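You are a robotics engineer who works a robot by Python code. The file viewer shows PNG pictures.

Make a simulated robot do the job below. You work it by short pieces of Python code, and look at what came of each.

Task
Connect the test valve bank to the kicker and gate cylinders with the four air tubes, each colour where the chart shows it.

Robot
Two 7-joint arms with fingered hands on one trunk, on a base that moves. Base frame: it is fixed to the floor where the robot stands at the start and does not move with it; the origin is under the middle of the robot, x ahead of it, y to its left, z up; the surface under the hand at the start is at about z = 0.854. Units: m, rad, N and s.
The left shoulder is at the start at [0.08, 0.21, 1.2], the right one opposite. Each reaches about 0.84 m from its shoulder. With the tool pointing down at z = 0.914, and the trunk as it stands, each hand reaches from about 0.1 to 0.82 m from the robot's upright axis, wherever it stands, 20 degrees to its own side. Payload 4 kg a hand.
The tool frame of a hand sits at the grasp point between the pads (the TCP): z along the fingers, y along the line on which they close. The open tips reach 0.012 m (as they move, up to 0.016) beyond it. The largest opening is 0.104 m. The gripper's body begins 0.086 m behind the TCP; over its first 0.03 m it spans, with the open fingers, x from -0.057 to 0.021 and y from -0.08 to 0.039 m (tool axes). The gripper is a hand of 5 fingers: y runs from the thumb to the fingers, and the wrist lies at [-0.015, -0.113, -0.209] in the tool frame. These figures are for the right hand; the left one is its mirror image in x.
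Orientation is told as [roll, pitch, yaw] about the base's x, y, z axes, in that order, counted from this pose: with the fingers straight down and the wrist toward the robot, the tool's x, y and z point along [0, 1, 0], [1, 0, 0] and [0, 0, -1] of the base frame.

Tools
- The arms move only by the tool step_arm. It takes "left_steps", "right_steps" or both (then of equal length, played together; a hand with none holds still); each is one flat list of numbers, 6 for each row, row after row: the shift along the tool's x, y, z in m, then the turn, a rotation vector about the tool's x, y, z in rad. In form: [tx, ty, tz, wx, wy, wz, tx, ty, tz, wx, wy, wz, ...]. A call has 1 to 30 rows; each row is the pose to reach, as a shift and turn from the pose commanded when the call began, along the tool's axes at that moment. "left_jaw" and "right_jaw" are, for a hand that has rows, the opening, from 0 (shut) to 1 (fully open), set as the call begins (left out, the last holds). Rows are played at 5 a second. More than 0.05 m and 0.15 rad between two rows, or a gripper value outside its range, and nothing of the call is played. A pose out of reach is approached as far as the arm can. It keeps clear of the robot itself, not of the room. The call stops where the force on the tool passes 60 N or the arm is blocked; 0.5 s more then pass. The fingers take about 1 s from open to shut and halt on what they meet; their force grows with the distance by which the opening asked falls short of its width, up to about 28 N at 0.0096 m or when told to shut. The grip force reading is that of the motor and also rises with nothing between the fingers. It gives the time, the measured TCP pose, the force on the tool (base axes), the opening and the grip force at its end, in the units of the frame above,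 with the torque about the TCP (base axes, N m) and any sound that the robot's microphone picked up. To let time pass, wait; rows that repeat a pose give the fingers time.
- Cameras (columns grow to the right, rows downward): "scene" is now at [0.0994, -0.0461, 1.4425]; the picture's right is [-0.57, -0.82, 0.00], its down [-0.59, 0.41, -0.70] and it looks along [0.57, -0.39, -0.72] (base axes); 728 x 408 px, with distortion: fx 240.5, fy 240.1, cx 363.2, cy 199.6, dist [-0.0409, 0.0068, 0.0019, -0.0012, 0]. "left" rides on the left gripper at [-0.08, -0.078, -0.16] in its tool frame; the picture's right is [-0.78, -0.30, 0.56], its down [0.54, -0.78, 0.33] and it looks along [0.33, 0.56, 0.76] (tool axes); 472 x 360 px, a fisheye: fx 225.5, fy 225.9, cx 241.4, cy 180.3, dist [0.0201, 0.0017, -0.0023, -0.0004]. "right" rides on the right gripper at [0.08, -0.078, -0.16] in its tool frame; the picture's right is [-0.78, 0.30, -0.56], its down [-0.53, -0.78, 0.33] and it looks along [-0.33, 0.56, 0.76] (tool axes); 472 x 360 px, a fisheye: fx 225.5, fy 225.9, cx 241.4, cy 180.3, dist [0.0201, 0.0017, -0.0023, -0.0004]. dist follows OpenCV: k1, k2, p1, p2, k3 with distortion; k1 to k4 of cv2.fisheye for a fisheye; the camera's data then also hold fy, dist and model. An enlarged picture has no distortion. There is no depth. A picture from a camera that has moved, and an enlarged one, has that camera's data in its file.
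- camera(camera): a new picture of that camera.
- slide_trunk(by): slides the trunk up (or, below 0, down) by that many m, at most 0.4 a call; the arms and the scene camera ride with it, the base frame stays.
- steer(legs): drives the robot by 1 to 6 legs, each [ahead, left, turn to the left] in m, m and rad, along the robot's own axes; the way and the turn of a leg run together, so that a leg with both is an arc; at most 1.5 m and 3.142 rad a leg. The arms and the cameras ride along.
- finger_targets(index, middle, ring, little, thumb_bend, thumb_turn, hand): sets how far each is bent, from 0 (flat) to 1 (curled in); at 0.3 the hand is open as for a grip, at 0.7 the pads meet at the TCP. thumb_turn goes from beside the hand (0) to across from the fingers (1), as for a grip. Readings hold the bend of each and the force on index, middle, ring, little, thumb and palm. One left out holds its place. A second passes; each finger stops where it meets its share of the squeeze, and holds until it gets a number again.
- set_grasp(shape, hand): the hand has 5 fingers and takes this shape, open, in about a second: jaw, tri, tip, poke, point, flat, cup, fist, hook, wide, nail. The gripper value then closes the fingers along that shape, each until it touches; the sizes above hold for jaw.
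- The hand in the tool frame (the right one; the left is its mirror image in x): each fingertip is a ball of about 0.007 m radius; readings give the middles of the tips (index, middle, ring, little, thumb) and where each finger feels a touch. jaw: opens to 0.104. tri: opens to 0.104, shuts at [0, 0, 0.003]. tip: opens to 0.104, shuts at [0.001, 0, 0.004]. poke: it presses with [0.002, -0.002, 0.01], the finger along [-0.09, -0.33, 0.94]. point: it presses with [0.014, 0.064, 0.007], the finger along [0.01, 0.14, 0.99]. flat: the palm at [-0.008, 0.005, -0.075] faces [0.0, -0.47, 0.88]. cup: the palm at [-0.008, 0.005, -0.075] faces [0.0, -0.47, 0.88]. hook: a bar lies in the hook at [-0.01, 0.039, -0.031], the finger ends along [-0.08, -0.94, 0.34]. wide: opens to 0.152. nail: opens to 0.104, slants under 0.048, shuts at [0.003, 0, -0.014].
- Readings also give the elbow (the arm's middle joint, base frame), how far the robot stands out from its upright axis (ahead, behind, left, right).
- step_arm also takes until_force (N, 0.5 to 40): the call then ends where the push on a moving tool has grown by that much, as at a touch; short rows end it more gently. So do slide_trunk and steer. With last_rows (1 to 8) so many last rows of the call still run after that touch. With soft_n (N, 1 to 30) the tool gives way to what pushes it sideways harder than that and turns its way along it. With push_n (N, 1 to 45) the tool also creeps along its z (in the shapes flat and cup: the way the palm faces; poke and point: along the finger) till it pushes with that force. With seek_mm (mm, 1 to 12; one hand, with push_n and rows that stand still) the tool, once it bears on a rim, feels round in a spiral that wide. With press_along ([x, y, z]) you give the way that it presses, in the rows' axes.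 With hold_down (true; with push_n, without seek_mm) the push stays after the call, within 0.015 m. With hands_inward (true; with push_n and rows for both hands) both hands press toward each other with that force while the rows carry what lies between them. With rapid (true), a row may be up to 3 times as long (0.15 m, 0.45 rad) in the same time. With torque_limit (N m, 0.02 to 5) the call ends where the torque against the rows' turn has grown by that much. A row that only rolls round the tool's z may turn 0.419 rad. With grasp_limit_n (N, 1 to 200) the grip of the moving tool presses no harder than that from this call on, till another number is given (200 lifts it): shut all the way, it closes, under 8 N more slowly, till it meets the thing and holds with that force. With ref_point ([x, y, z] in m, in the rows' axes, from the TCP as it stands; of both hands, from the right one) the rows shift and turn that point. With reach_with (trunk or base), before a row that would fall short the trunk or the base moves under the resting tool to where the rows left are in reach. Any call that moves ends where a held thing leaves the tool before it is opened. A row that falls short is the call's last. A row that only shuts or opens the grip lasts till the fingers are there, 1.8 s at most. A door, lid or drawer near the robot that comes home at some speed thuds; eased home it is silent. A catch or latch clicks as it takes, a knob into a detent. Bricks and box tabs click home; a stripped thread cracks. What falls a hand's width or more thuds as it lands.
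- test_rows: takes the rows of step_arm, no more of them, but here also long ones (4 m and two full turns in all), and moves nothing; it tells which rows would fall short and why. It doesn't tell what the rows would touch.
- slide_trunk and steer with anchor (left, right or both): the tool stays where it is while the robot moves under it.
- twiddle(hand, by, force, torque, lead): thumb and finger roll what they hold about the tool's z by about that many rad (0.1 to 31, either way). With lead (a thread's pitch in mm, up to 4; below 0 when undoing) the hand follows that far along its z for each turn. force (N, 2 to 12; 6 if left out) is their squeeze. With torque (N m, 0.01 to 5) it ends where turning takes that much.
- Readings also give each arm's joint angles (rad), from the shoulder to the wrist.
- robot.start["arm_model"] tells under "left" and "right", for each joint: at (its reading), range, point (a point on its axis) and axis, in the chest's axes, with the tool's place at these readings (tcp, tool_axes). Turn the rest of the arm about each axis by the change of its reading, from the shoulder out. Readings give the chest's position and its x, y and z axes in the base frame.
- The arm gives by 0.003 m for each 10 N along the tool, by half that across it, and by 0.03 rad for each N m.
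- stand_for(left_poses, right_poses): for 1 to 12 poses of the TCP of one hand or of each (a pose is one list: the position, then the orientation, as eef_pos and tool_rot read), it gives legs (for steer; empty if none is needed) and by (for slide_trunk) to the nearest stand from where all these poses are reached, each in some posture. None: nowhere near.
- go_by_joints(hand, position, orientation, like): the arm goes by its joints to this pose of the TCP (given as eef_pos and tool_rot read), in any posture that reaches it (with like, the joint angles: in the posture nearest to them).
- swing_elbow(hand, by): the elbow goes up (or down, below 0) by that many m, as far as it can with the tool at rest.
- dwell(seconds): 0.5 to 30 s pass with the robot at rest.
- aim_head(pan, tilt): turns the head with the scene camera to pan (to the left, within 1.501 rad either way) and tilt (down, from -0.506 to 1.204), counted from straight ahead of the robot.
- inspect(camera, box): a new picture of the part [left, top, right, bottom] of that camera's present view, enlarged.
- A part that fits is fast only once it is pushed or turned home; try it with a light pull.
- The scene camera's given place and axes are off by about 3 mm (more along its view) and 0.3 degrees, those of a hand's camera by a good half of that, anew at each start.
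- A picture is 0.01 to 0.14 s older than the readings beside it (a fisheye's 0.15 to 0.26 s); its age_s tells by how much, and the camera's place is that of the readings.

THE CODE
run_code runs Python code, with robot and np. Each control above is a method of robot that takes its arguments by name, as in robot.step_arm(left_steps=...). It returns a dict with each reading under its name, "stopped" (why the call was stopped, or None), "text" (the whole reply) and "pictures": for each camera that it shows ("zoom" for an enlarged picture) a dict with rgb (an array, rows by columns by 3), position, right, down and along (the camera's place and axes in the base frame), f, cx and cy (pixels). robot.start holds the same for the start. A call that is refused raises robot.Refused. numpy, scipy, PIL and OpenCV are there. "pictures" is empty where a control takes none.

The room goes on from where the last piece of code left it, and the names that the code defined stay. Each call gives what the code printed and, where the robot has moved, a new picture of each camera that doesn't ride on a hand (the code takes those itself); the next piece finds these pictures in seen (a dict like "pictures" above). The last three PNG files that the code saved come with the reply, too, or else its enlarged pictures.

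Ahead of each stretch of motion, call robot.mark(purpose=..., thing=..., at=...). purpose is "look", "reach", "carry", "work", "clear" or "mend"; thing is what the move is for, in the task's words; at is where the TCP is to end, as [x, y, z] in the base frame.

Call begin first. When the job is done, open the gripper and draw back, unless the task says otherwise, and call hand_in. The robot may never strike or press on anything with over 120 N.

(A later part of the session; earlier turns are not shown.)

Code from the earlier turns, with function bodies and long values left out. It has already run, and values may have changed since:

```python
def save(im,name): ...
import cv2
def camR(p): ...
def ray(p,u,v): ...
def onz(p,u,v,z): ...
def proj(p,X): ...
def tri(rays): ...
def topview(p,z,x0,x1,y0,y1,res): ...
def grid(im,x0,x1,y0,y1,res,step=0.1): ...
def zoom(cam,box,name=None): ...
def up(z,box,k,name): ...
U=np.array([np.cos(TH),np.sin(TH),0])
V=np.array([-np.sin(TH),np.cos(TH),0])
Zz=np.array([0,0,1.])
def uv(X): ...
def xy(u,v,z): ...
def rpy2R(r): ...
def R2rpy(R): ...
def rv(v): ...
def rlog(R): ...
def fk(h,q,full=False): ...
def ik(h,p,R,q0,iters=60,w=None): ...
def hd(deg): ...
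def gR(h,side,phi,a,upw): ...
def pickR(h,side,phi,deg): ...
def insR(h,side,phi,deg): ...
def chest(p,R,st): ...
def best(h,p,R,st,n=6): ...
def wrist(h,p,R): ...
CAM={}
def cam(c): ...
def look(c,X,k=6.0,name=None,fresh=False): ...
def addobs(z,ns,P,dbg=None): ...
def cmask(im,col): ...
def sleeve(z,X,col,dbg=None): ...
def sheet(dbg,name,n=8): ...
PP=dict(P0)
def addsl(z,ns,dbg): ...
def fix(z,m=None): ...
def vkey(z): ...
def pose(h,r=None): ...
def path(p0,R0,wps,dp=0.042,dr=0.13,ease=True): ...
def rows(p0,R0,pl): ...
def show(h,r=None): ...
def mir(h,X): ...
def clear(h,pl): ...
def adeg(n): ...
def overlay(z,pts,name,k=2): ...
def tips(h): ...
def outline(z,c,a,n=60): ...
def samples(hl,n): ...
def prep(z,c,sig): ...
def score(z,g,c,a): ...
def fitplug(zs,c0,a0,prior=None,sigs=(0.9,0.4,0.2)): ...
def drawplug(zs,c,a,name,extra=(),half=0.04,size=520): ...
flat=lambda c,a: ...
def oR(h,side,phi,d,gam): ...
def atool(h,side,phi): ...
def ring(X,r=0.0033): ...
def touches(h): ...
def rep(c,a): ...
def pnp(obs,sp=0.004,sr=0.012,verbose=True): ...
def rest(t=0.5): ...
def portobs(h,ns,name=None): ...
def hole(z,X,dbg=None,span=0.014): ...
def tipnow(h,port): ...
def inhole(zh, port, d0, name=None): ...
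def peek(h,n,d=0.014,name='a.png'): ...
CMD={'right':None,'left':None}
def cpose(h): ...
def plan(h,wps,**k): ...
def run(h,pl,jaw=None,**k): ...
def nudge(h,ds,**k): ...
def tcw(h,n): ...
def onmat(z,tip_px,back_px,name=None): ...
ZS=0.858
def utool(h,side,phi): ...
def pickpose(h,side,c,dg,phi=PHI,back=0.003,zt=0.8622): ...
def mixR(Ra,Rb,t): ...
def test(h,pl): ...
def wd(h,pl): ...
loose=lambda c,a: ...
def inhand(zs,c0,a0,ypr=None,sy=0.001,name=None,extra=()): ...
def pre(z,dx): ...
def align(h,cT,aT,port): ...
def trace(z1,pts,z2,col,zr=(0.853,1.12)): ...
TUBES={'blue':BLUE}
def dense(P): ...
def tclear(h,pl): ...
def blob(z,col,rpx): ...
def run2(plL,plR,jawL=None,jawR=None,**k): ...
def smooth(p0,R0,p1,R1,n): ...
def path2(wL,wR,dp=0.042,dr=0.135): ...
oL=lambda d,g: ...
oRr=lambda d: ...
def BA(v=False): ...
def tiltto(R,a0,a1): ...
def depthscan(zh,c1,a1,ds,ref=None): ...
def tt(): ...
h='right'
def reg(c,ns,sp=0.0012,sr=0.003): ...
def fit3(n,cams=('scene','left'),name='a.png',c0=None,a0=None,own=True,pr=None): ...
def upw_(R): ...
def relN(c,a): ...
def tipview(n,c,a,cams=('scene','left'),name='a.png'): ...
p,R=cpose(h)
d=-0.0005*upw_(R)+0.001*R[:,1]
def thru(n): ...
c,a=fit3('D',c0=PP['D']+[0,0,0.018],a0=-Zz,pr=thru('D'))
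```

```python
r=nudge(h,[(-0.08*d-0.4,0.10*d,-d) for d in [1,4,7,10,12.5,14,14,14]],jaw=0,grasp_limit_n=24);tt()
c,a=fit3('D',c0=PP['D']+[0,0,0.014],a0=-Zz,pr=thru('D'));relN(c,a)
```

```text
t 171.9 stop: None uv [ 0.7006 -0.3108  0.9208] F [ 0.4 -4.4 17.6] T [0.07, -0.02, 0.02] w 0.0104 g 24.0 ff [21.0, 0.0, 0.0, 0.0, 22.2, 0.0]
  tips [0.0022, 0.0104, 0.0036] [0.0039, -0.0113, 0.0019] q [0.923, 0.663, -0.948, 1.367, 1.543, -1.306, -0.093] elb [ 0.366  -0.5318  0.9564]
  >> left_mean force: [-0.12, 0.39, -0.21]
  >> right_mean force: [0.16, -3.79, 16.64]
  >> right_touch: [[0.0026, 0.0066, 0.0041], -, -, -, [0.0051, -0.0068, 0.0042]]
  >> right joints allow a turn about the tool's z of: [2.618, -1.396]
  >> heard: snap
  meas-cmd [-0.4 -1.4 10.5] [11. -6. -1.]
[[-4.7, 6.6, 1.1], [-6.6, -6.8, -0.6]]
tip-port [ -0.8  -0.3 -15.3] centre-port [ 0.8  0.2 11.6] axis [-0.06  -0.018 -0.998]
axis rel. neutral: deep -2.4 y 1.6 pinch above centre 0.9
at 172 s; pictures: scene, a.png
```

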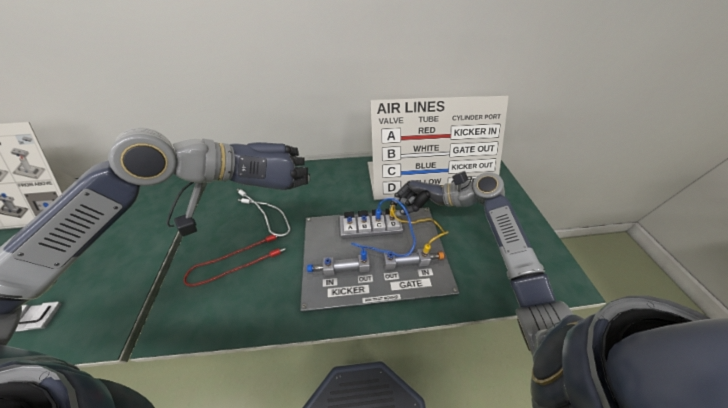

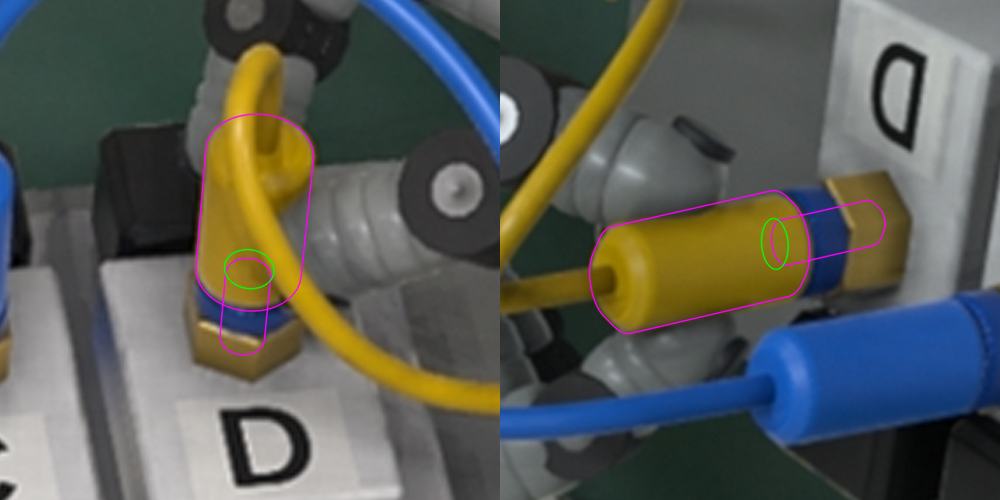

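```python
p,R=cpose(h);q0=xy(0.7015,-0.3105,0.921)
robot.mark(purpose='clear',thing='yellow plug at valve D',at=list(xy(0.58,-0.52,1.08)))
r=run(h,[(q0,R),(q0+[0,0,0.001],R)],jaw=0.25)
Rpk=oR('right','little',48,-70,72)
pl=plan(h,[(q0+0.03*hd(-68)+[0,0,0.025],R),(xy(0.70,-0.41,1.02),R),(xy(0.60,-0.51,1.08),Rpk)]);clear(h,pl);tclear(h,pl);t=test(h,pl);print(t)
if t.startswith('every'): r=run(h,pl+[pl[-1]]*2)
z=look('scene',xy(0.64,-0.28,0.92),3.6,'a.png');zW=look('scene',xy(0.83,0.12,0.86),4.5,'b.png');up(cam('right'),(0,0,472,360),2,'c.png')
```

```text
t 172.8 stop: None uv [ 0.7003 -0.3087  0.9227] F [-0.6 -0.8  0.5] T [-0.01, 0.04, 0.03] w 0.0225 g 0.0 ff [0.1, 0.0, 0.1, 0.0, 0.1, 0.0]
  tips [0.0016, 0.0166, 0.0042] [0.0045, -0.0172, 0.0021] q [0.922, 0.668, -0.948, 1.384, 1.532, -1.314, -0.068] elb [ 0.366  -0.5353  0.9595]
  >> right joints allow a turn about the tool's z of: [2.618, -1.396]
  meas-cmd [-1.2  1.8  0.7] [-2.  4.  6.]
9 rows {'table': (0.073, 'litDIP', 0), 'wall': (0.251, 'litMCP', 1), 'chart': (0.03, 'litMCP', 1), 'valves': (0.034, 'midDIP', 0), 'cyl': (0.093, 'thumb', 0)}
 tube blue (0.038, 'thIP', 0)
every row is in reach
right fingertips at the last pose, as now bent (base frame): [[0.41, -0.678, 1.078], [0.391, -0.717, 1.126], [0.388, -0.735, 1.124], [0.388, -0.748, 1.123], [0.375, -0.676, 1.08]]
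t 175.3 stop: None uv [ 0.6008 -0.5076  1.0795] F [-0.2 -0.6  0. ] T [-0.01, 0.04, 0.04] w 0.0287 g 0.0 ff [0.0, 0.0, 0.1, 0.0, 0.1, 0.0]
  tips [-0.0004, 0.02, 0.004] [-0.0006, -0.021, 0.0027] q [1.358, 1.098, -0.787, 1.634, 1.698, -1.772, 0.016] elb [ 0.3125 -0.6444  1.0466]
  >> left_mean force: [0.41, 0.18, -0.07]
  >> right_mean force: [0.41, 0.56, 0.12]
  >> right joints allow a turn about the tool's z of: [1.745, -1.396]
  meas-cmd [ 0.8  2.4 -0.5] [-1.  3.  2.]
at 175 s; pictures: scene, a.png, b.png, c.png
```

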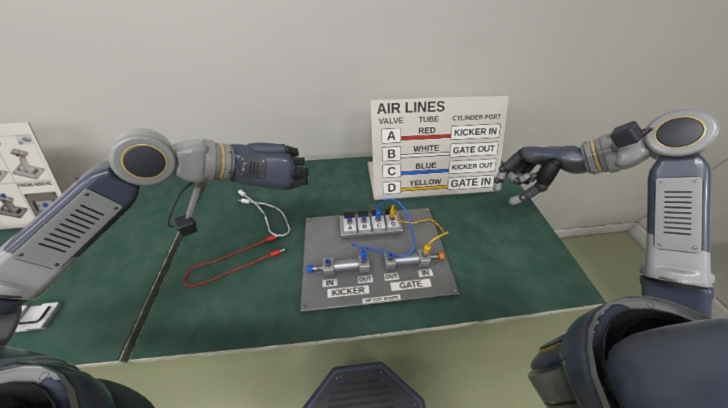

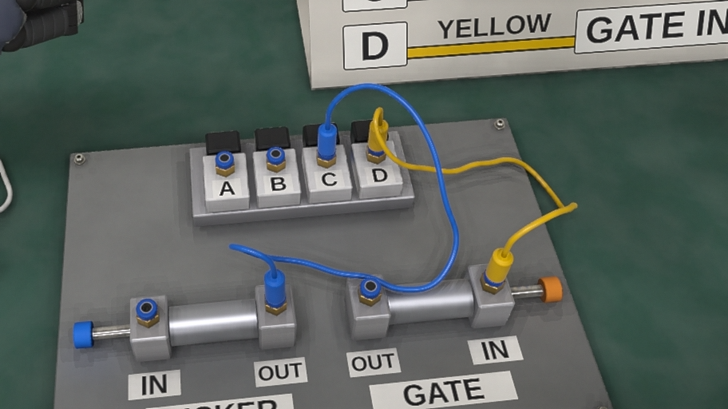

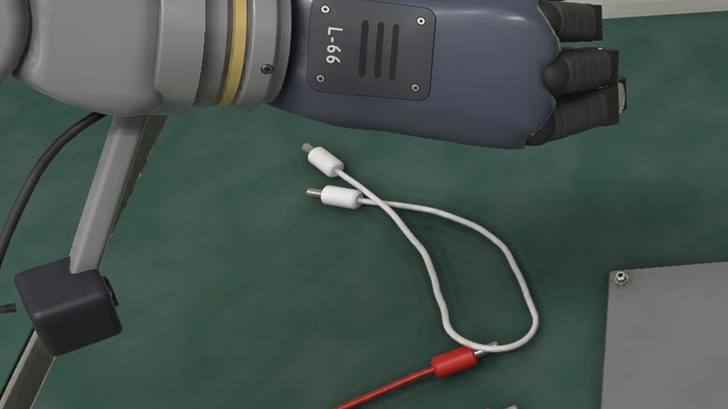

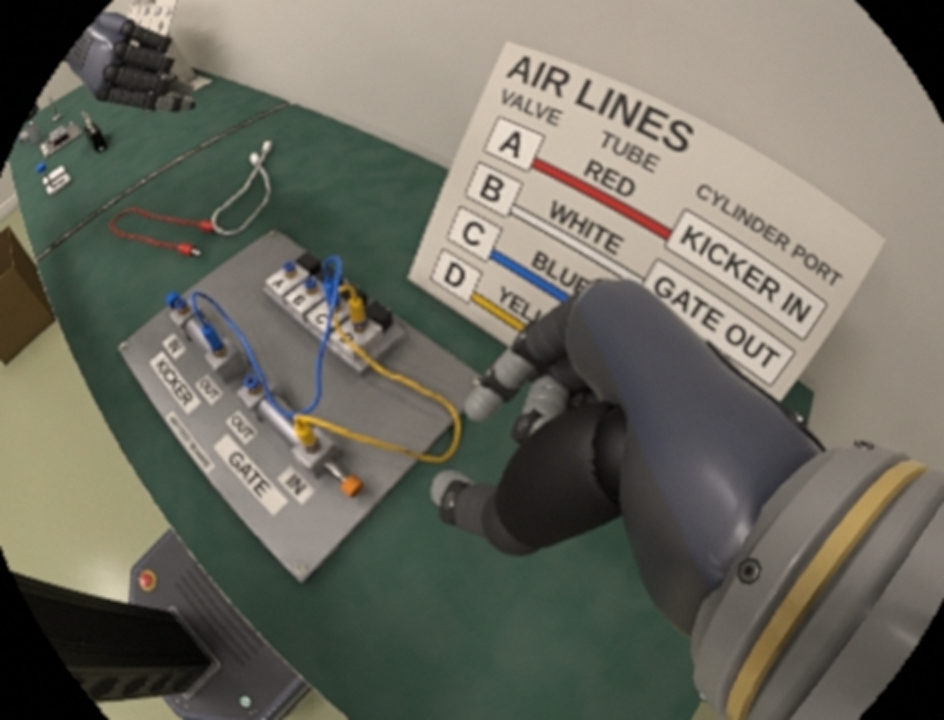

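```python
zWa=look('scene',xy(0.87,0.12,0.858),6);up(zWa,(220,110,520,290),3.5,'c.png')
fa=fix(zW);f2=fix(zWa)
def topx(px): return proj(f2,onz(fa,*px,ZS))[0]
cWa,dWa=onmat(zWa,topx((305,146)),topx((340,171)))
cWb,dWb=onmat(zWa,topx((308,191)),topx((361,200)))
zr=look('right',cWa,6)
drawplug([zWa,zr],cWa,hd(dWa),'a.png');drawplug([zWa,zr],cWb,hd(dWb),'b.png')
for q in [(385,205),(440,212),(500,245),(535,320),(490,349),(447,325),(425,255),(455,362)]: print(q,uv(onz(fa,*q,0.855)))
```

```text
[0.8791 0.1623 0.858 ] 46.3 0.0436
[0.842  0.1426 0.858 ] 71.7 0.0425
(385, 205) [0.8333 0.1114 0.855 ]
(440, 212) [0.8223 0.0704 0.855 ]
(500, 245) [0.7867 0.0235 0.855 ]
(535, 320) [ 0.7196 -0.0074  0.855 ]
(490, 349) [0.6996 0.0196 0.855 ]
(447, 325) [0.7216 0.0503 0.855 ]
(425, 255) [0.7832 0.0747 0.855 ]
(455, 362) [0.6919 0.0408 0.855 ]
at 175 s; pictures: c.png, a.png, b.png
```

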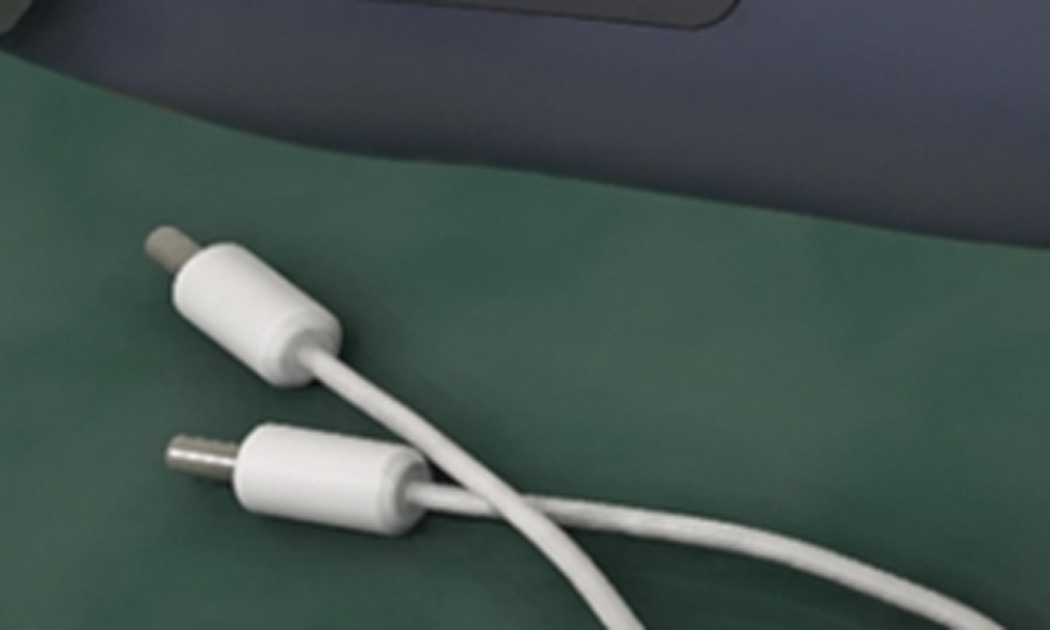

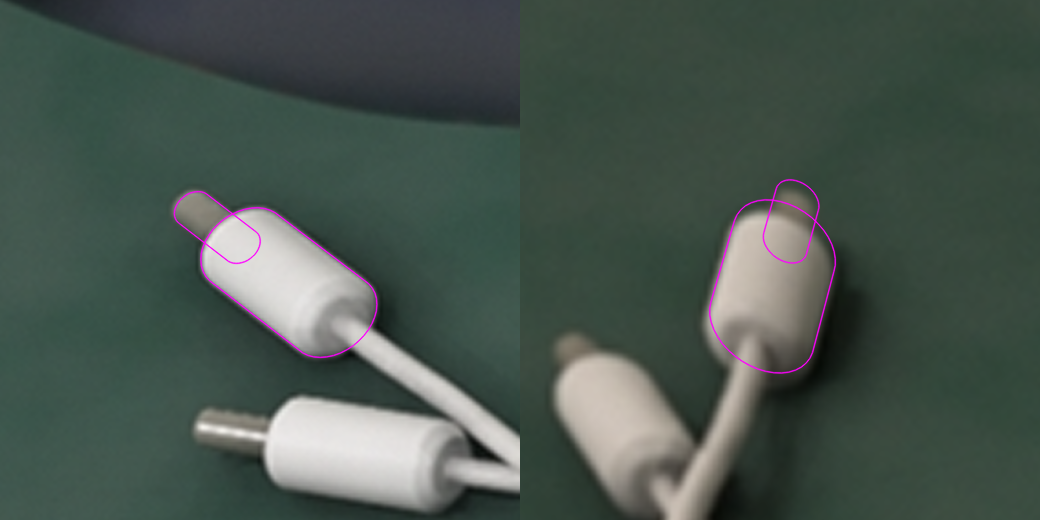

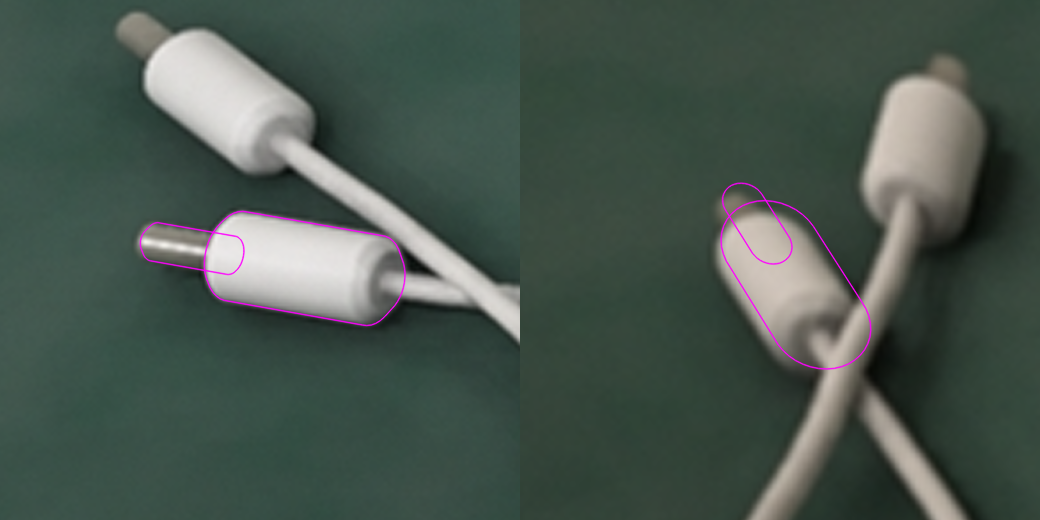

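```python
YEL=[xy(*q) for q in [(0.699,-0.305,0.92),(0.697,-0.305,0.955),(0.675,-0.30,0.96),(0.66,-0.32,0.925),(0.665,-0.37,0.89),(0.67,-0.43,0.88),(0.62,-0.45,0.92),(0.585,-0.41,0.965),(0.579,-0.37,0.95),(0.579,-0.366,0.92)]]
TUBES['yellow']=YEL
h='left';side='little';PH=50;at=atool(h,side,PH);ut=utool(h,side,PH);CMD[h]=None
pg,Rp=pickpose(h,side,cWa,dWa,phi=PH,back=0.001,zt=0.8612)
pl=plan(h,[(xy(0.84,0.11,0.97),mixR(pose(h)[1],Rp,0.85)),(pg+[0,0,0.03],Rp)]);pl+=[pl[-1]]*2;clear(h,pl);tclear(h,pl);wd(h,pl);t=test(h,pl);print(t)
if t.startswith('every'):
    robot.mark(purpose='reach',thing='white tube, first end',at=list(pg))
    r=run(h,pl,jaw=0.23)
    zh=look(h,cWa,4.5);zs_=look('scene',cWa);drawplug([zh,zs_],cWa,hd(dWa),'a.png')
    overlay(zh,[(t,0.007,(255,255,0)) for t in tips(h)],'b.png')
```

```text
14 rows {'table': (0.048, 'idxPIP', 11), 'wall': (0.13, 'idxPIP', 11), 'chart': (0.219, 'idxPIP', 0), 'valves': (0.201, 'idxPIP', 3), 'cyl': (0.164, 'cam', 10)}
 tube blue (0.184, 'idxPIP', 0)
 tube yellow (0.244, 'idxDIP', 0)
wrist-shoulder [0.31, 0.32, 0.33, 0.34, 0.34, 0.36, 0.37, 0.39, 0.42, 0.44, 0.46, 0.47, 0.47, 0.47]
every row is in reach
left fingertips at the last pose, as now bent (base frame): [[0.892, -0.161, 0.888], [0.858, -0.15, 0.932], [0.863, -0.144, 0.949], [0.866, -0.141, 0.962], [0.873, -0.122, 0.889]]
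t 178.2 stop: None uv [0.8773 0.1612 0.8906] F [ 0.7 -0.1  0.4] T [0.03, 0.01, 0.0] w 0.0245 g 0.2 ff [0.0, 0.1, 0.0, 0.0, 0.1, 0.0]
  tips [0.0004, 0.0193, 0.0037] [-0.0006, -0.0196, 0.0027] q [0.899, 1.197, -1.55, 1.218, 0.81, -0.609, -0.442] elb [0.4315 0.2656 1.0879]
  >> left_mean force: [0.63, -0.23, -0.06]
  >> right_mean force: [-0.13, 0.15, 0.15]
  >> left joints allow a turn about the tool's z of: [1.745, -2.967]
  meas-cmd [-0.7  0.7 -0.6] [5. 2. 1.]
at 178 s; pictures: scene, a.png, b.png
```

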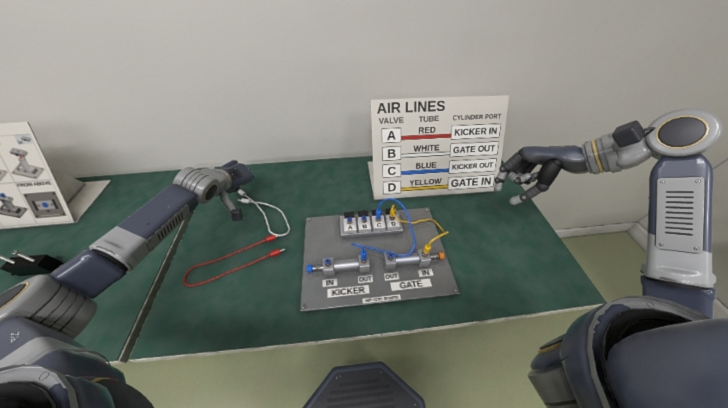

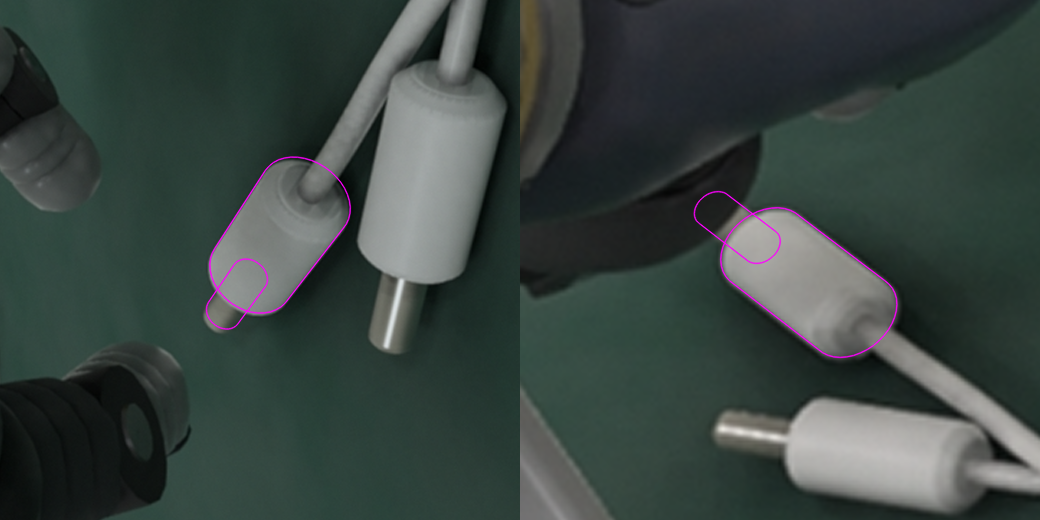

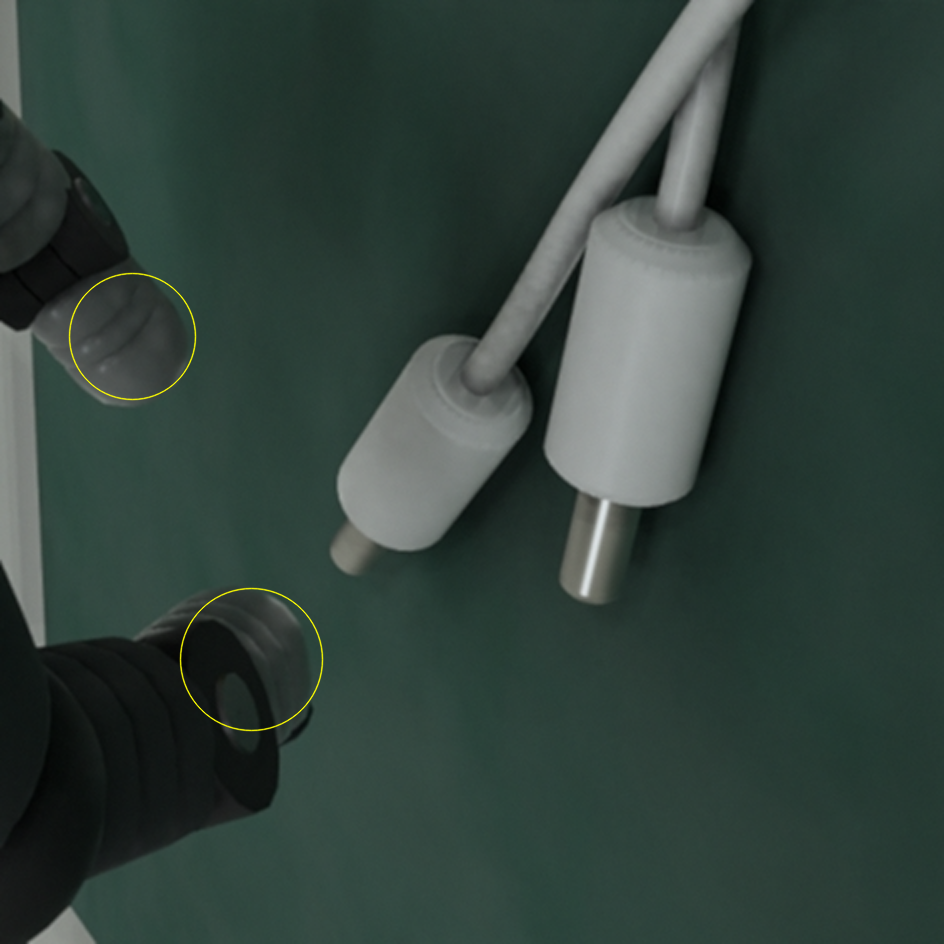

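```python
c1,a1=fitplug([zh,zWa],cWa,hd(dWa),loose);dWa=float(np.degrees(np.arctan2(a1@V,a1@U)));print(uv(c1),dWa)
cWa=0.5*(cWa+c1);pg,Rp=pickpose(h,side,cWa,dWa,phi=PH,back=0.001,zt=0.8610)
r=run(h,[(pg+[0,0,d],Rp) for d in (0.016,0.005,0.001,0,0)]);print([uv(t-cWa) for t in tips(h)])
zh=look(h,cWa,5);drawplug([zh],cWa,hd(dWa),'a.png')
```

```text
[0.879  0.1626 0.8582] 46.20681376003759
t 179.3 stop: None uv [0.8767 0.1622 0.8612] F [0.3 0.9 2.3] T [-0.02, -0.07, 0.01] w 0.0245 g 0.1 ff [2.1, 0.0, 0.0, 0.0, 0.5, 0.0]
  tips [0.0004, 0.0193, 0.0037] [-0.0006, -0.0196, 0.0027] q [0.888, 1.148, -1.581, 1.162, 0.771, -0.539, -0.435] elb [0.4326 0.2615 1.0772]
  >> left_touch: [[-0.0028, 0.021, 0.0122], -, -, -, [-0.0028, -0.0235, 0.0117]]
  >> left joints allow a turn about the tool's z of: [1.571, -2.793]
  meas-cmd [-1.3  1.6  0.2] [4. 0. 3.]
[array([ 0.0135, -0.0116,  0.0005]), array([-0.0156,  0.0143,  0.0007])]
at 179 s; pictures: scene, a.png
```

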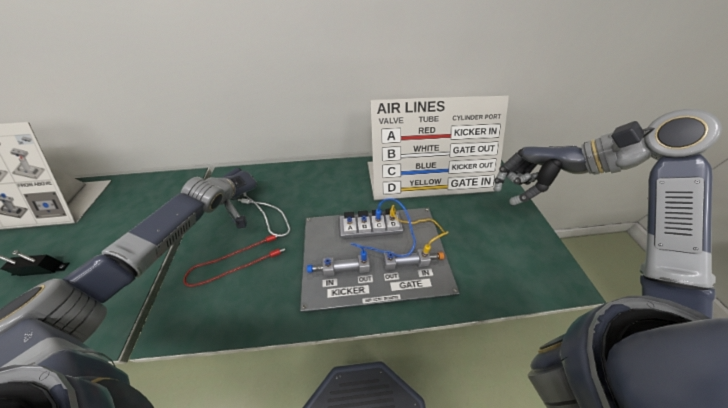

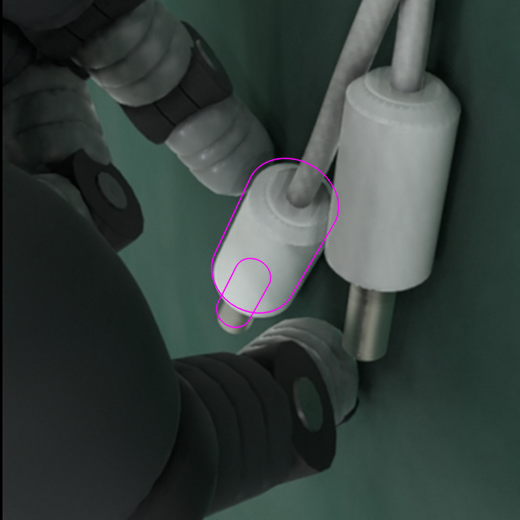

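```python
r=nudge(h,[(0.9,-0.9,0.3)]*6,jaw=0,grasp_limit_n=9);tt()
robot.mark(purpose='carry',thing='white tube, first end to valve B',at=list(PP['B']+[0,0,0.018]))
r=nudge(h,[(0,0,4),(0,0,12),(-1,-1,22),(-1,-1,25)],jaw=0,grasp_limit_n=10);tt()
p,R=pose(h);zs=[look(h,p,5),look('scene',p),look('right',p)]
cT,aT=inhand(zs[:1],0.003*at-0.0037*ut+[0,-0.0005,0],at);drawplug(zs,p+R@cT,R@aT,'a.png',size=440)
```

```text
t 181.0 stop: None uv [0.8786 0.1621 0.8619] F [ 1.4 -0.   3. ] T [-0.04, -0.07, -0.01] w 0.0085 g 8.6 ff [11.8, 0.0, 0.0, 0.1, 8.4, 0.0]
  tips [-0.0009, 0.0111, 0.0036] [0.0001, -0.0122, 0.0029] q [0.883, 1.148, -1.578, 1.162, 0.768, -0.541, -0.431] elb [0.4315 0.2572 1.0782]
  >> left_mean force: [0.7, -0.61, 2.81]
  >> left_touch: [[-0.0017, 0.0089, 0.007], -, -, -, [-0.0008, -0.0069, 0.0035]]
  >> right_mean force: [0.03, 0.07, -0.13]
  >> left joints allow a turn about the tool's z of: [1.571, -2.793]
  meas-cmd [-0.4  2.4  0.6] [ 4. -3.  3.]
[[-6.5, 8.9, 3.2], [-3.2, -6.9, 1.6]]
t 182.1 stop: None uv [0.8756 0.1601 0.8852] F [-0.2  0.3  0.2] T [0.01, 0.02, -0.05] w 0.0059 g 4.3 ff [4.7, 0.1, 0.0, 0.1, 4.8, 0.0]
  tips [-0.0013, 0.011, 0.0053] [-0.0005, -0.0129, 0.0028] q [0.899, 1.187, -1.559, 1.215, 0.794, -0.599, -0.431] elb [0.4304 0.2666 1.0892]
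  >> left_touch: [[-0.0011, 0.0058, 0.0048], -, -, -, [-0.0008, -0.0067, 0.0045]]
  >> left joints allow a turn about the tool's z of: [1.745, -2.967]
  meas-cmd [-2.4  1.4 -1.1] [5. 3. 3.]
[[-4.4, 5.8, 2.2], [-4.0, -6.7, 2.3]]
centre along 1.2 y -0.3 up -4.9  axis y 0.012 up 0.003 score [np.float64(0.47)] touch up/y/along [array([-4.4,  5.8,  2.2]), array([-4. , -6.7,  2.3])]
at 182 s; pictures: scene, a.png
```

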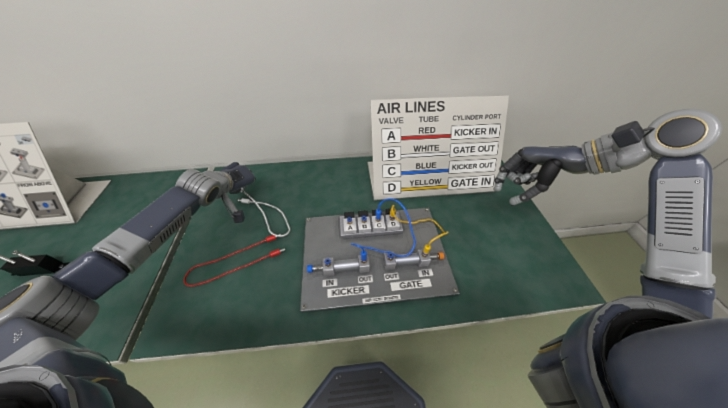

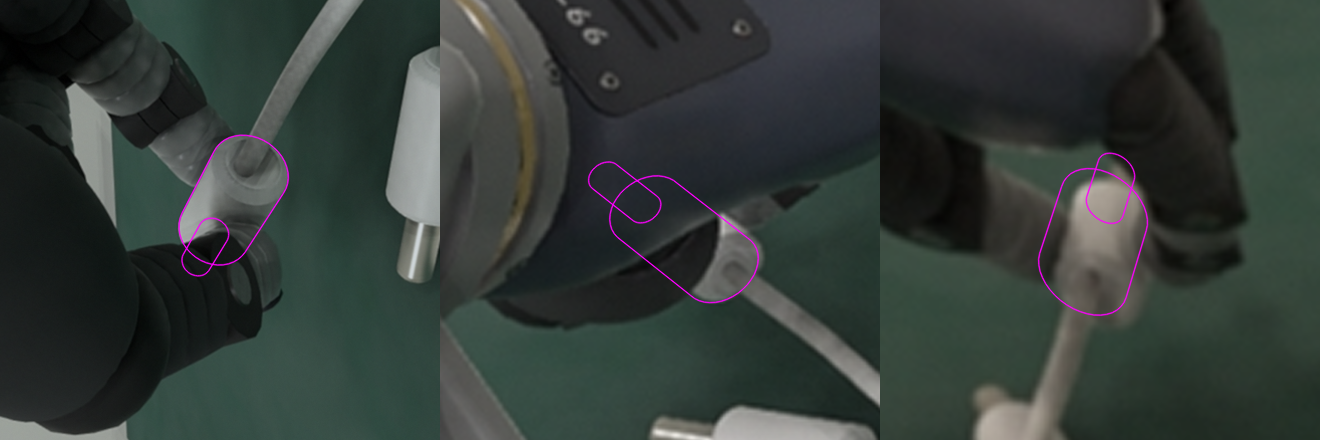

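```python
cT=0.0015*at-0.0047*ut+np.array([0,-0.0004,0]);aT=at.copy()
psi=66;Ri=insR(h,side,PH,psi);pe=PP['B']+[0,0,0.012]-Ri@(cT+0.027*aT)
wps=[(xy(0.85,0.125,0.945),oR(h,side,PH,49,22)),(xy(0.785,0.01,0.995),oR(h,side,PH,55,58)),(xy(0.72,-0.14,0.985),oR(h,side,PH,63,85)),(pe,Ri)]
pl=plan(h,wps,dp=0.036,dr=0.12);pl+=[pl[-1]]*2;clear(h,pl);tclear(h,pl);wd(h,pl);t=test(h,pl);print(t)
if t.startswith('every'):
    r=run(h,pl);tt()
    p,R=pose(h)
    zs=[look(h,p-[0,0,0.015],4),look('scene',p-[0,0,0.015]),look('right',p-[0,0,0.015])]
    drawplug(zs,p+R@cT,R@aT,'a.png',[ring(PP['B'])],0.04,size=440)
    z=look('scene',xy(0.7,-0.1,0.92),2.6,'c.png')
```

```text
19 rows {'table': (0.055, 'idxPIP', 0), 'wall': (0.133, 'idxPIP', 0), 'chart': (0.069, 'idxPIP', 16), 'valves': (0.033, 'litDIP', 18), 'cyl': (0.101, 'thumb', 18)}
 tube blue (0.03, 'idxtip', 16)
 tube yellow (0.068, 'idxtip', 18)
wrist-shoulder [0.47, 0.47, 0.48, 0.48, 0.48, 0.48, 0.48, 0.48, 0.48, 0.47, 0.46, 0.45, 0.43, 0.42, 0.42, 0.42, 0.42, 0.42, 0.42]
every row is in reach
left fingertips at the last pose, as now bent (base frame): [[0.59, -0.454, 0.943], [0.617, -0.406, 0.976], [0.627, -0.393, 0.968], [0.634, -0.384, 0.962], [0.575, -0.436, 0.944]]
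t 186.5 stop: None uv [ 0.7027 -0.2191  0.9468] F [ 0.7 -0.2 -0.4] T [-0.05, 0.0, 0.01] w 0.0072 g 5.0 ff [4.8, 0.0, 0.1, 0.0, 5.0, 0.1]
  tips [-0.0014, 0.0107, 0.0037] [-0.0005, -0.0129, 0.0028] q [0.641, 0.993, -1.403, 1.485, 1.543, -0.759, 0.433] elb [0.4604 0.2022 1.033 ]
  >> left_mean force: [0.14, -0.21, 0.0]
  >> left_touch: [[-0.0009, 0.0051, 0.0049], -, -, -, [-0.0014, -0.0085, 0.0039]]
  >> right_mean force: [0.22, -0.22, 0.04]
  >> left joints allow a turn about the tool's z of: [1.745, -2.618]
  meas-cmd [ 1.6  1.9 -0.3] [-1.  1. -0.]
[[-4.3, 5.1, 2.5], [-3.9, -8.5, 1.4]]
at 187 s; pictures: scene, a.png, c.png
```

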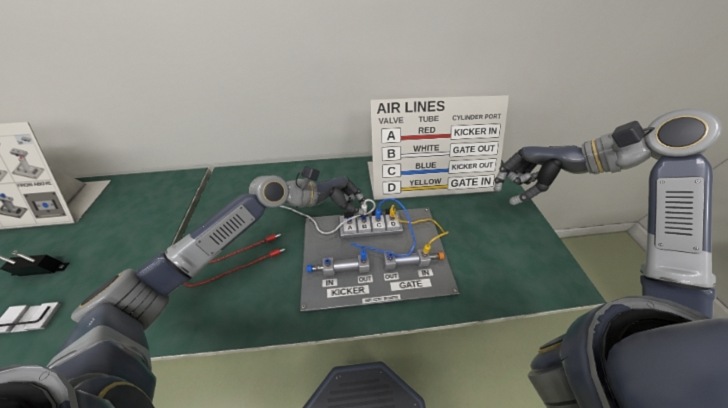

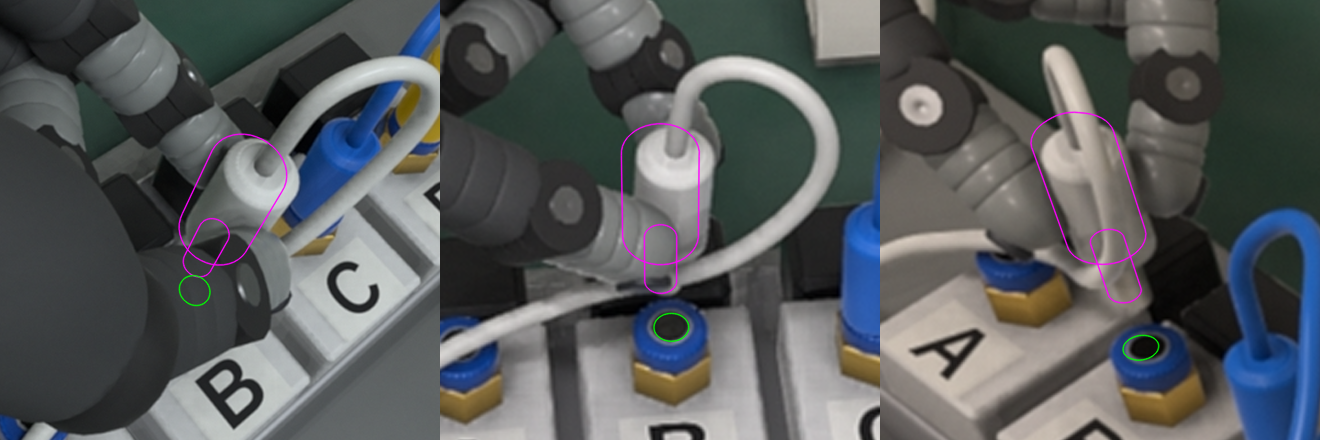

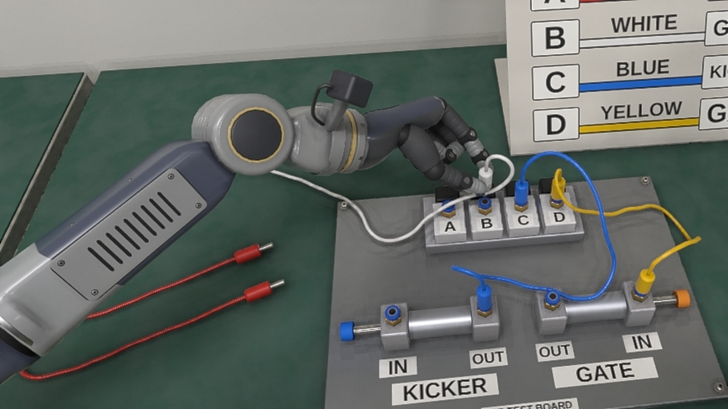

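```python
DX={'right':reg('right',['B','A','GO']),'scene':reg('scene',['B','KI','GO']),'left':reg('left',['KI','GO'])}
X=p-[0,0,0.012];zs=[pre(look(c,X,5 if c=='left' else 6),DX[c]) for c in ('left','scene','right')]
cT,aT=inhand(zs,cT+R.T@xy(-0.0005,-0.002,0),aT,sy=0.004);drawplug(zs,p+R@cT,R@aT,'a.png',[ring(PP['B'])],0.033,size=440)
print('tip-port',tipnow(h,PP['B']),uv(R@aT));relN(p+R@cT,R@aT)
```

```text
right B [257.2382 247.4232] [-0.7374 -2.1984]
right GO [260.4264 227.9611] [-1.2074 -2.6736]
pnp [-0.2  0.4 -1.1  0.1 -1.2  0.1] res mm [[0.05, -0.08], [-0.05, 0.09]]
scene B [360.6733 200.7003] [-2.8272 -3.0211]
scene KI [364.2528 198.3542] [-1.4433 -4.0623]
scene GO [358.6989 196.764 ] [-2.6612 -5.4766]
pnp [ 0.1  0.1  0.  -0.   0.3 -0. ] res mm [[-0.04, -0.12], [0.14, 0.02], [-0.09, 0.12]]
left GO [186.5043 199.0874] [-11.5256  -3.5306]
pnp [ 0.7 -0.6 -0.   0.8  1.  -1. ] res mm [[0.02, -0.02]]
centre along 1.6 y -0.7 up -7.6  axis y 0.025 up 0.042 score [np.float64(0.55), np.float64(0.6), np.float64(0.69)] touch up/y/along [array([-4.3,  5.1,  2.5]), array([-3.9, -8.5,  1.4])]
tip-port [ 1.1  0.1 11.7] [ 0.0382  0.0277 -0.9989]
axis rel. neutral: deep -4.1 y -0.4 pinch above centre -0.4
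at 187 s; pictures: a.png
```

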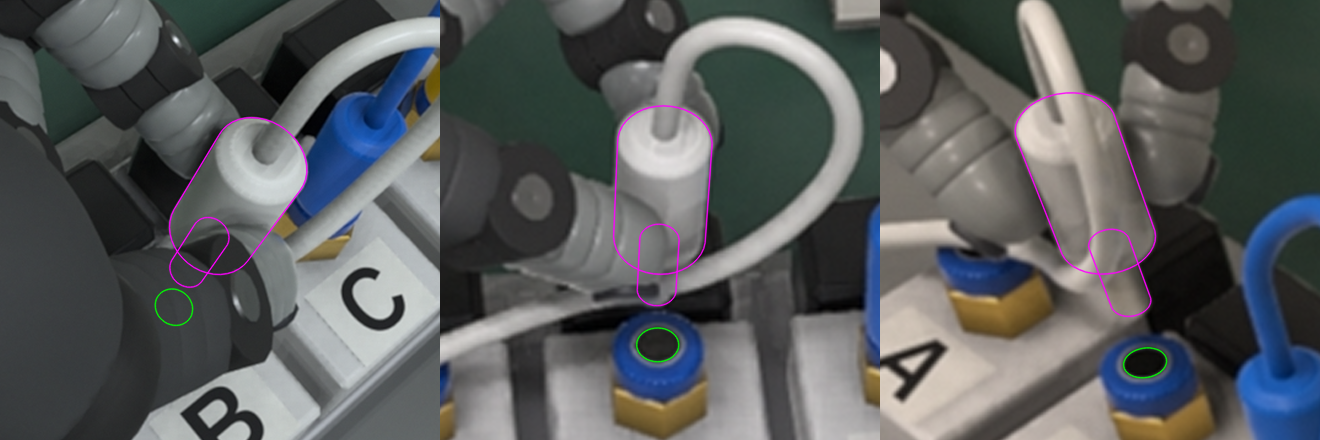

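```python
def unwarp(z,c,a,px,half,size):
    zz=fix(z);u=proj(zz,c+0.008*a)[0];w=half*z['f']/((c-zz['position'])@zz['along']);k=size/(2*w);return (np.array(px)-size/2)/k+u
c,a=p+R@cT,R@aT;im=cv2.resize(zs[2]['rgb'],None,fx=2,fy=2,interpolation=cv2.INTER_CUBIC)
for j,px in enumerate([(160,298),(215,289),(260,270),(310,240)]):
    q=unwarp(zs[1],c,a,px,0.033,440);print(px,[np.round(uv(onz(zs[1],*q,zz_)-PP['B'])*1000).tolist() for zz_ in (0.91,0.92,0.93,0.94,0.95)])
    pts=proj(zs[2],[onz(zs[1],*q,zz_) for zz_ in (0.91,0.92,0.93,0.94,0.95)])*2
    for i,t_ in enumerate(pts): cv2.circle(im,(int(t_[0]),int(t_[1])),3,[(255,0,0),(0,255,0),(0,255,255),(255,0,255)][j],-1)
    cv2.polylines(im,[pts.astype(np.int32)],False,[(255,0,0),(0,255,0),(0,255,255),(255,0,255)][j],1)
u=(proj(zs[2],c)[0]*2).astype(int);save(cv2.resize(im[max(0,u[1]-200):u[1]+250,max(0,u[0]-250):u[0]+200],None,fx=2,fy=2),'a.png')
```

```text
(160, 298) [[7.0, 8.0, 3.0], [-0.0, 9.0, 13.0], [-8.0, 10.0, 23.0], [-16.0, 10.0, 33.0], [-23.0, 11.0, 43.0]]
(215, 289) [[8.0, -1.0, 3.0], [1.0, 0.0, 13.0], [-7.0, 1.0, 23.0], [-15.0, 2.0, 33.0], [-22.0, 3.0, 43.0]]
(260, 270) [[11.0, -8.0, 3.0], [4.0, -7.0, 13.0], [-4.0, -6.0, 23.0], [-12.0, -5.0, 33.0], [-20.0, -4.0, 43.0]]
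(310, 240) [[16.0, -17.0, 3.0], [9.0, -15.0, 13.0], [1.0, -14.0, 23.0], [-7.0, -13.0, 33.0], [-15.0, -12.0, 43.0]]
at 187 s; pictures: a.png
```

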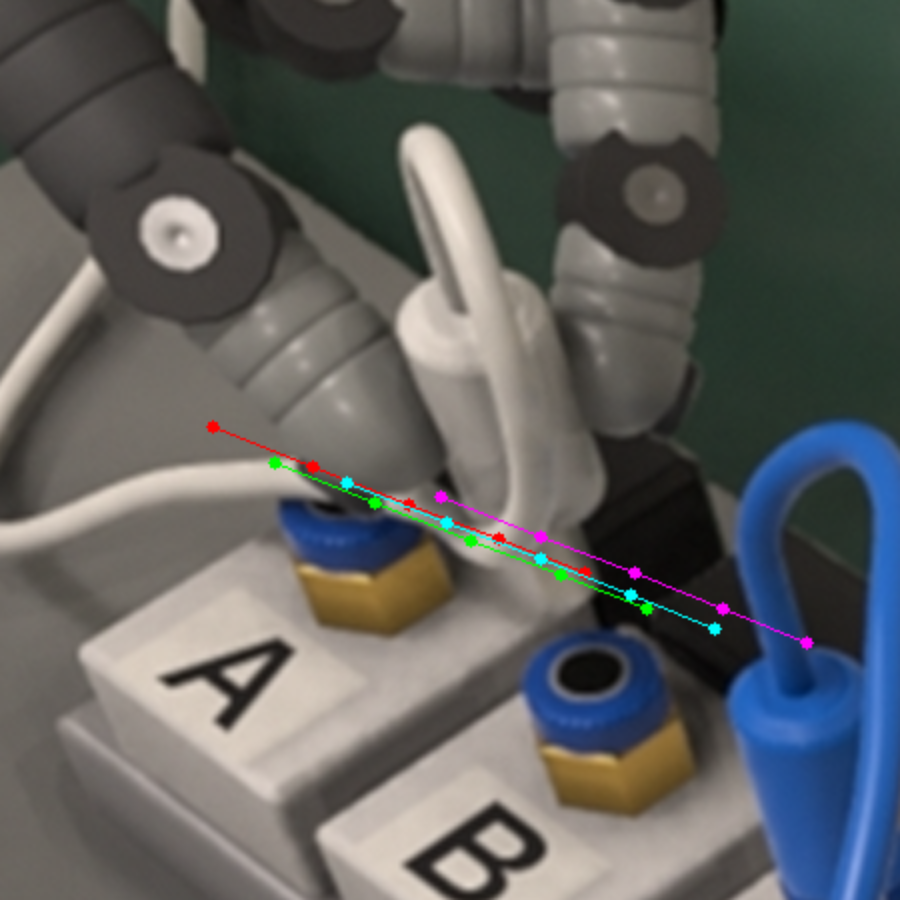

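```python
import inspect as _i
print(h,cT,aT)
print(pose('left'))
```

```text
left [-0.0037 -0.0007  0.0068] [0.7922 0.0246 0.6097]
(array([ 0.5877, -0.4432,  0.9468]), array([[ 0.443 ,  0.7228, -0.5305],
       [ 0.4644, -0.6911, -0.5538],
       [-0.7669, -0.001 , -0.6418]]))
at 187 s; pictures: none, as the robot has not moved
```

```python
CAM.clear()
c,a=fit3('B',cams=('scene','right'),name='a.png')
relN(c,a)
z=look('scene',PP['B']+[0,0,0.02],3.0,'b.png')
z=look('right',PP['B']+[0,0,0.02],3.0,'c.png')
print(touches('left'))
```

```text
tip-port [ 1.   0.  11.7] centre-port [ 0.2 -0.5 38.7] axis [ 0.027  0.019 -0.999]
axis rel. neutral: deep -3.9 y -0.4 pinch above centre -0.4
[array([-0.0009,  0.0051,  0.0049]), array([-0.0014, -0.0085,  0.0039])]
at 187 s; pictures: a.png, b.png, c.png
```

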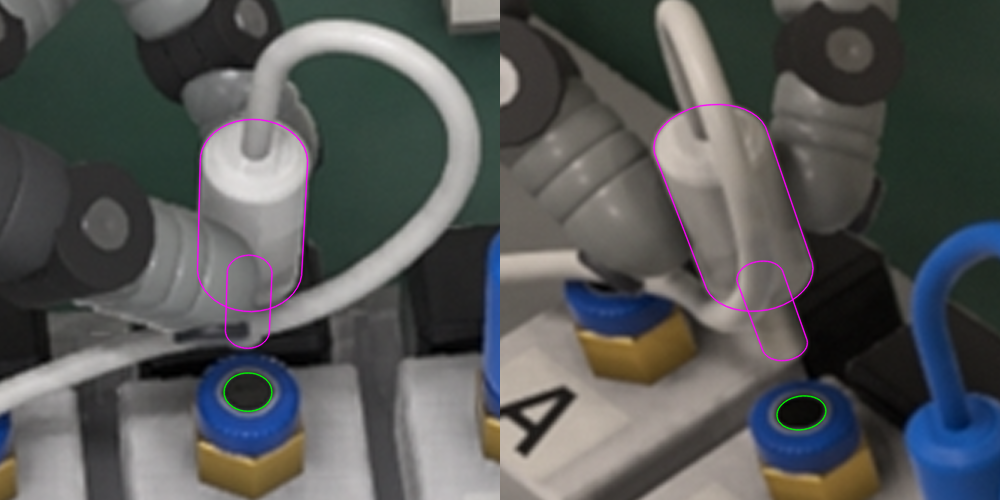

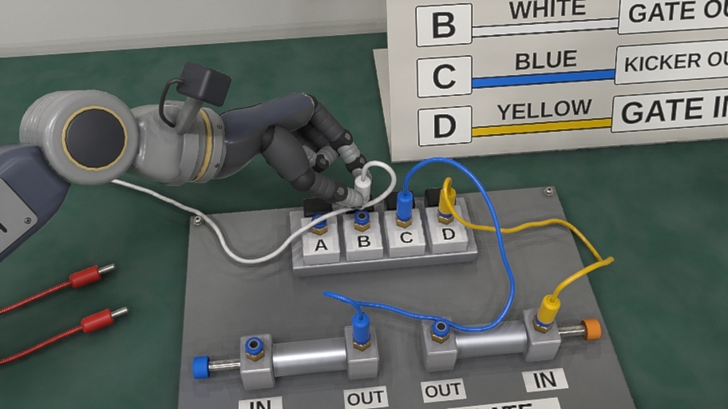

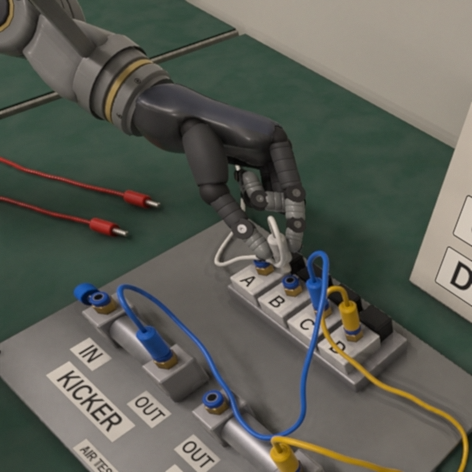

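```python
p,R=pose(h);cT=R.T@(c-p);aT=R.T@a
CMD[h]=None
A_=align(h,cT,aT,PP['B'])
robot.mark(purpose='carry',thing='white tube to valve B',at=list(map(float,A_(-0.005)[0])))
run(h,[A_(d) for d in (0.007,0.003,0.0,-0.003,-0.005,-0.005,-0.005)])
print(tipnow(h,PP['B']))
c,a=fit3('B',cams=('scene','right'),name='a.png')
relN(c,a)
z=look('left',PP['B']+[0,0,0.012],4.0,'b.png')
print(touches('left'))
```

```text
t 188.5 stop: None uv [ 0.701  -0.2185  0.9282] F [0.6 0.4 2.9] T [-0.04, 0.0, -0.01] w 0.0068 g 10.0 ff [9.5, 0.0, 0.0, 0.0, 9.1, 0.0]
  tips [-0.0014, 0.0107, 0.0037] [-0.0012, -0.0119, 0.0035] q [0.648, 0.958, -1.419, 1.445, 1.592, -0.747, 0.367] elb [0.4546 0.2002 1.0239]
  >> left_mean force: [0.53, -0.15, 2.61]
  >> left_touch: [[-0.0022, 0.0062, 0.005], -, -, -, [-0.0012, -0.0073, 0.0033]]
  >> right_mean force: [-0.03, -0.06, 0.07]
  >> left joints allow a turn about the tool's z of: [1.745, -2.443]
  meas-cmd [-1.5  0.1 -1.7] [-0.  0.  1.]
[-1.5  0.1 -6.7]
tip-port [-0.3 -0.3 -3.5] centre-port [-0.3 -0.  23.5] axis [ 0.   -0.01 -1.  ]
axis rel. neutral: deep -3.6 y 0.8 pinch above centre -3.5
[array([-0.0022,  0.0062,  0.005 ]), array([-0.0012, -0.0073,  0.0033])]
at 189 s; pictures: scene, a.png, b.png
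```

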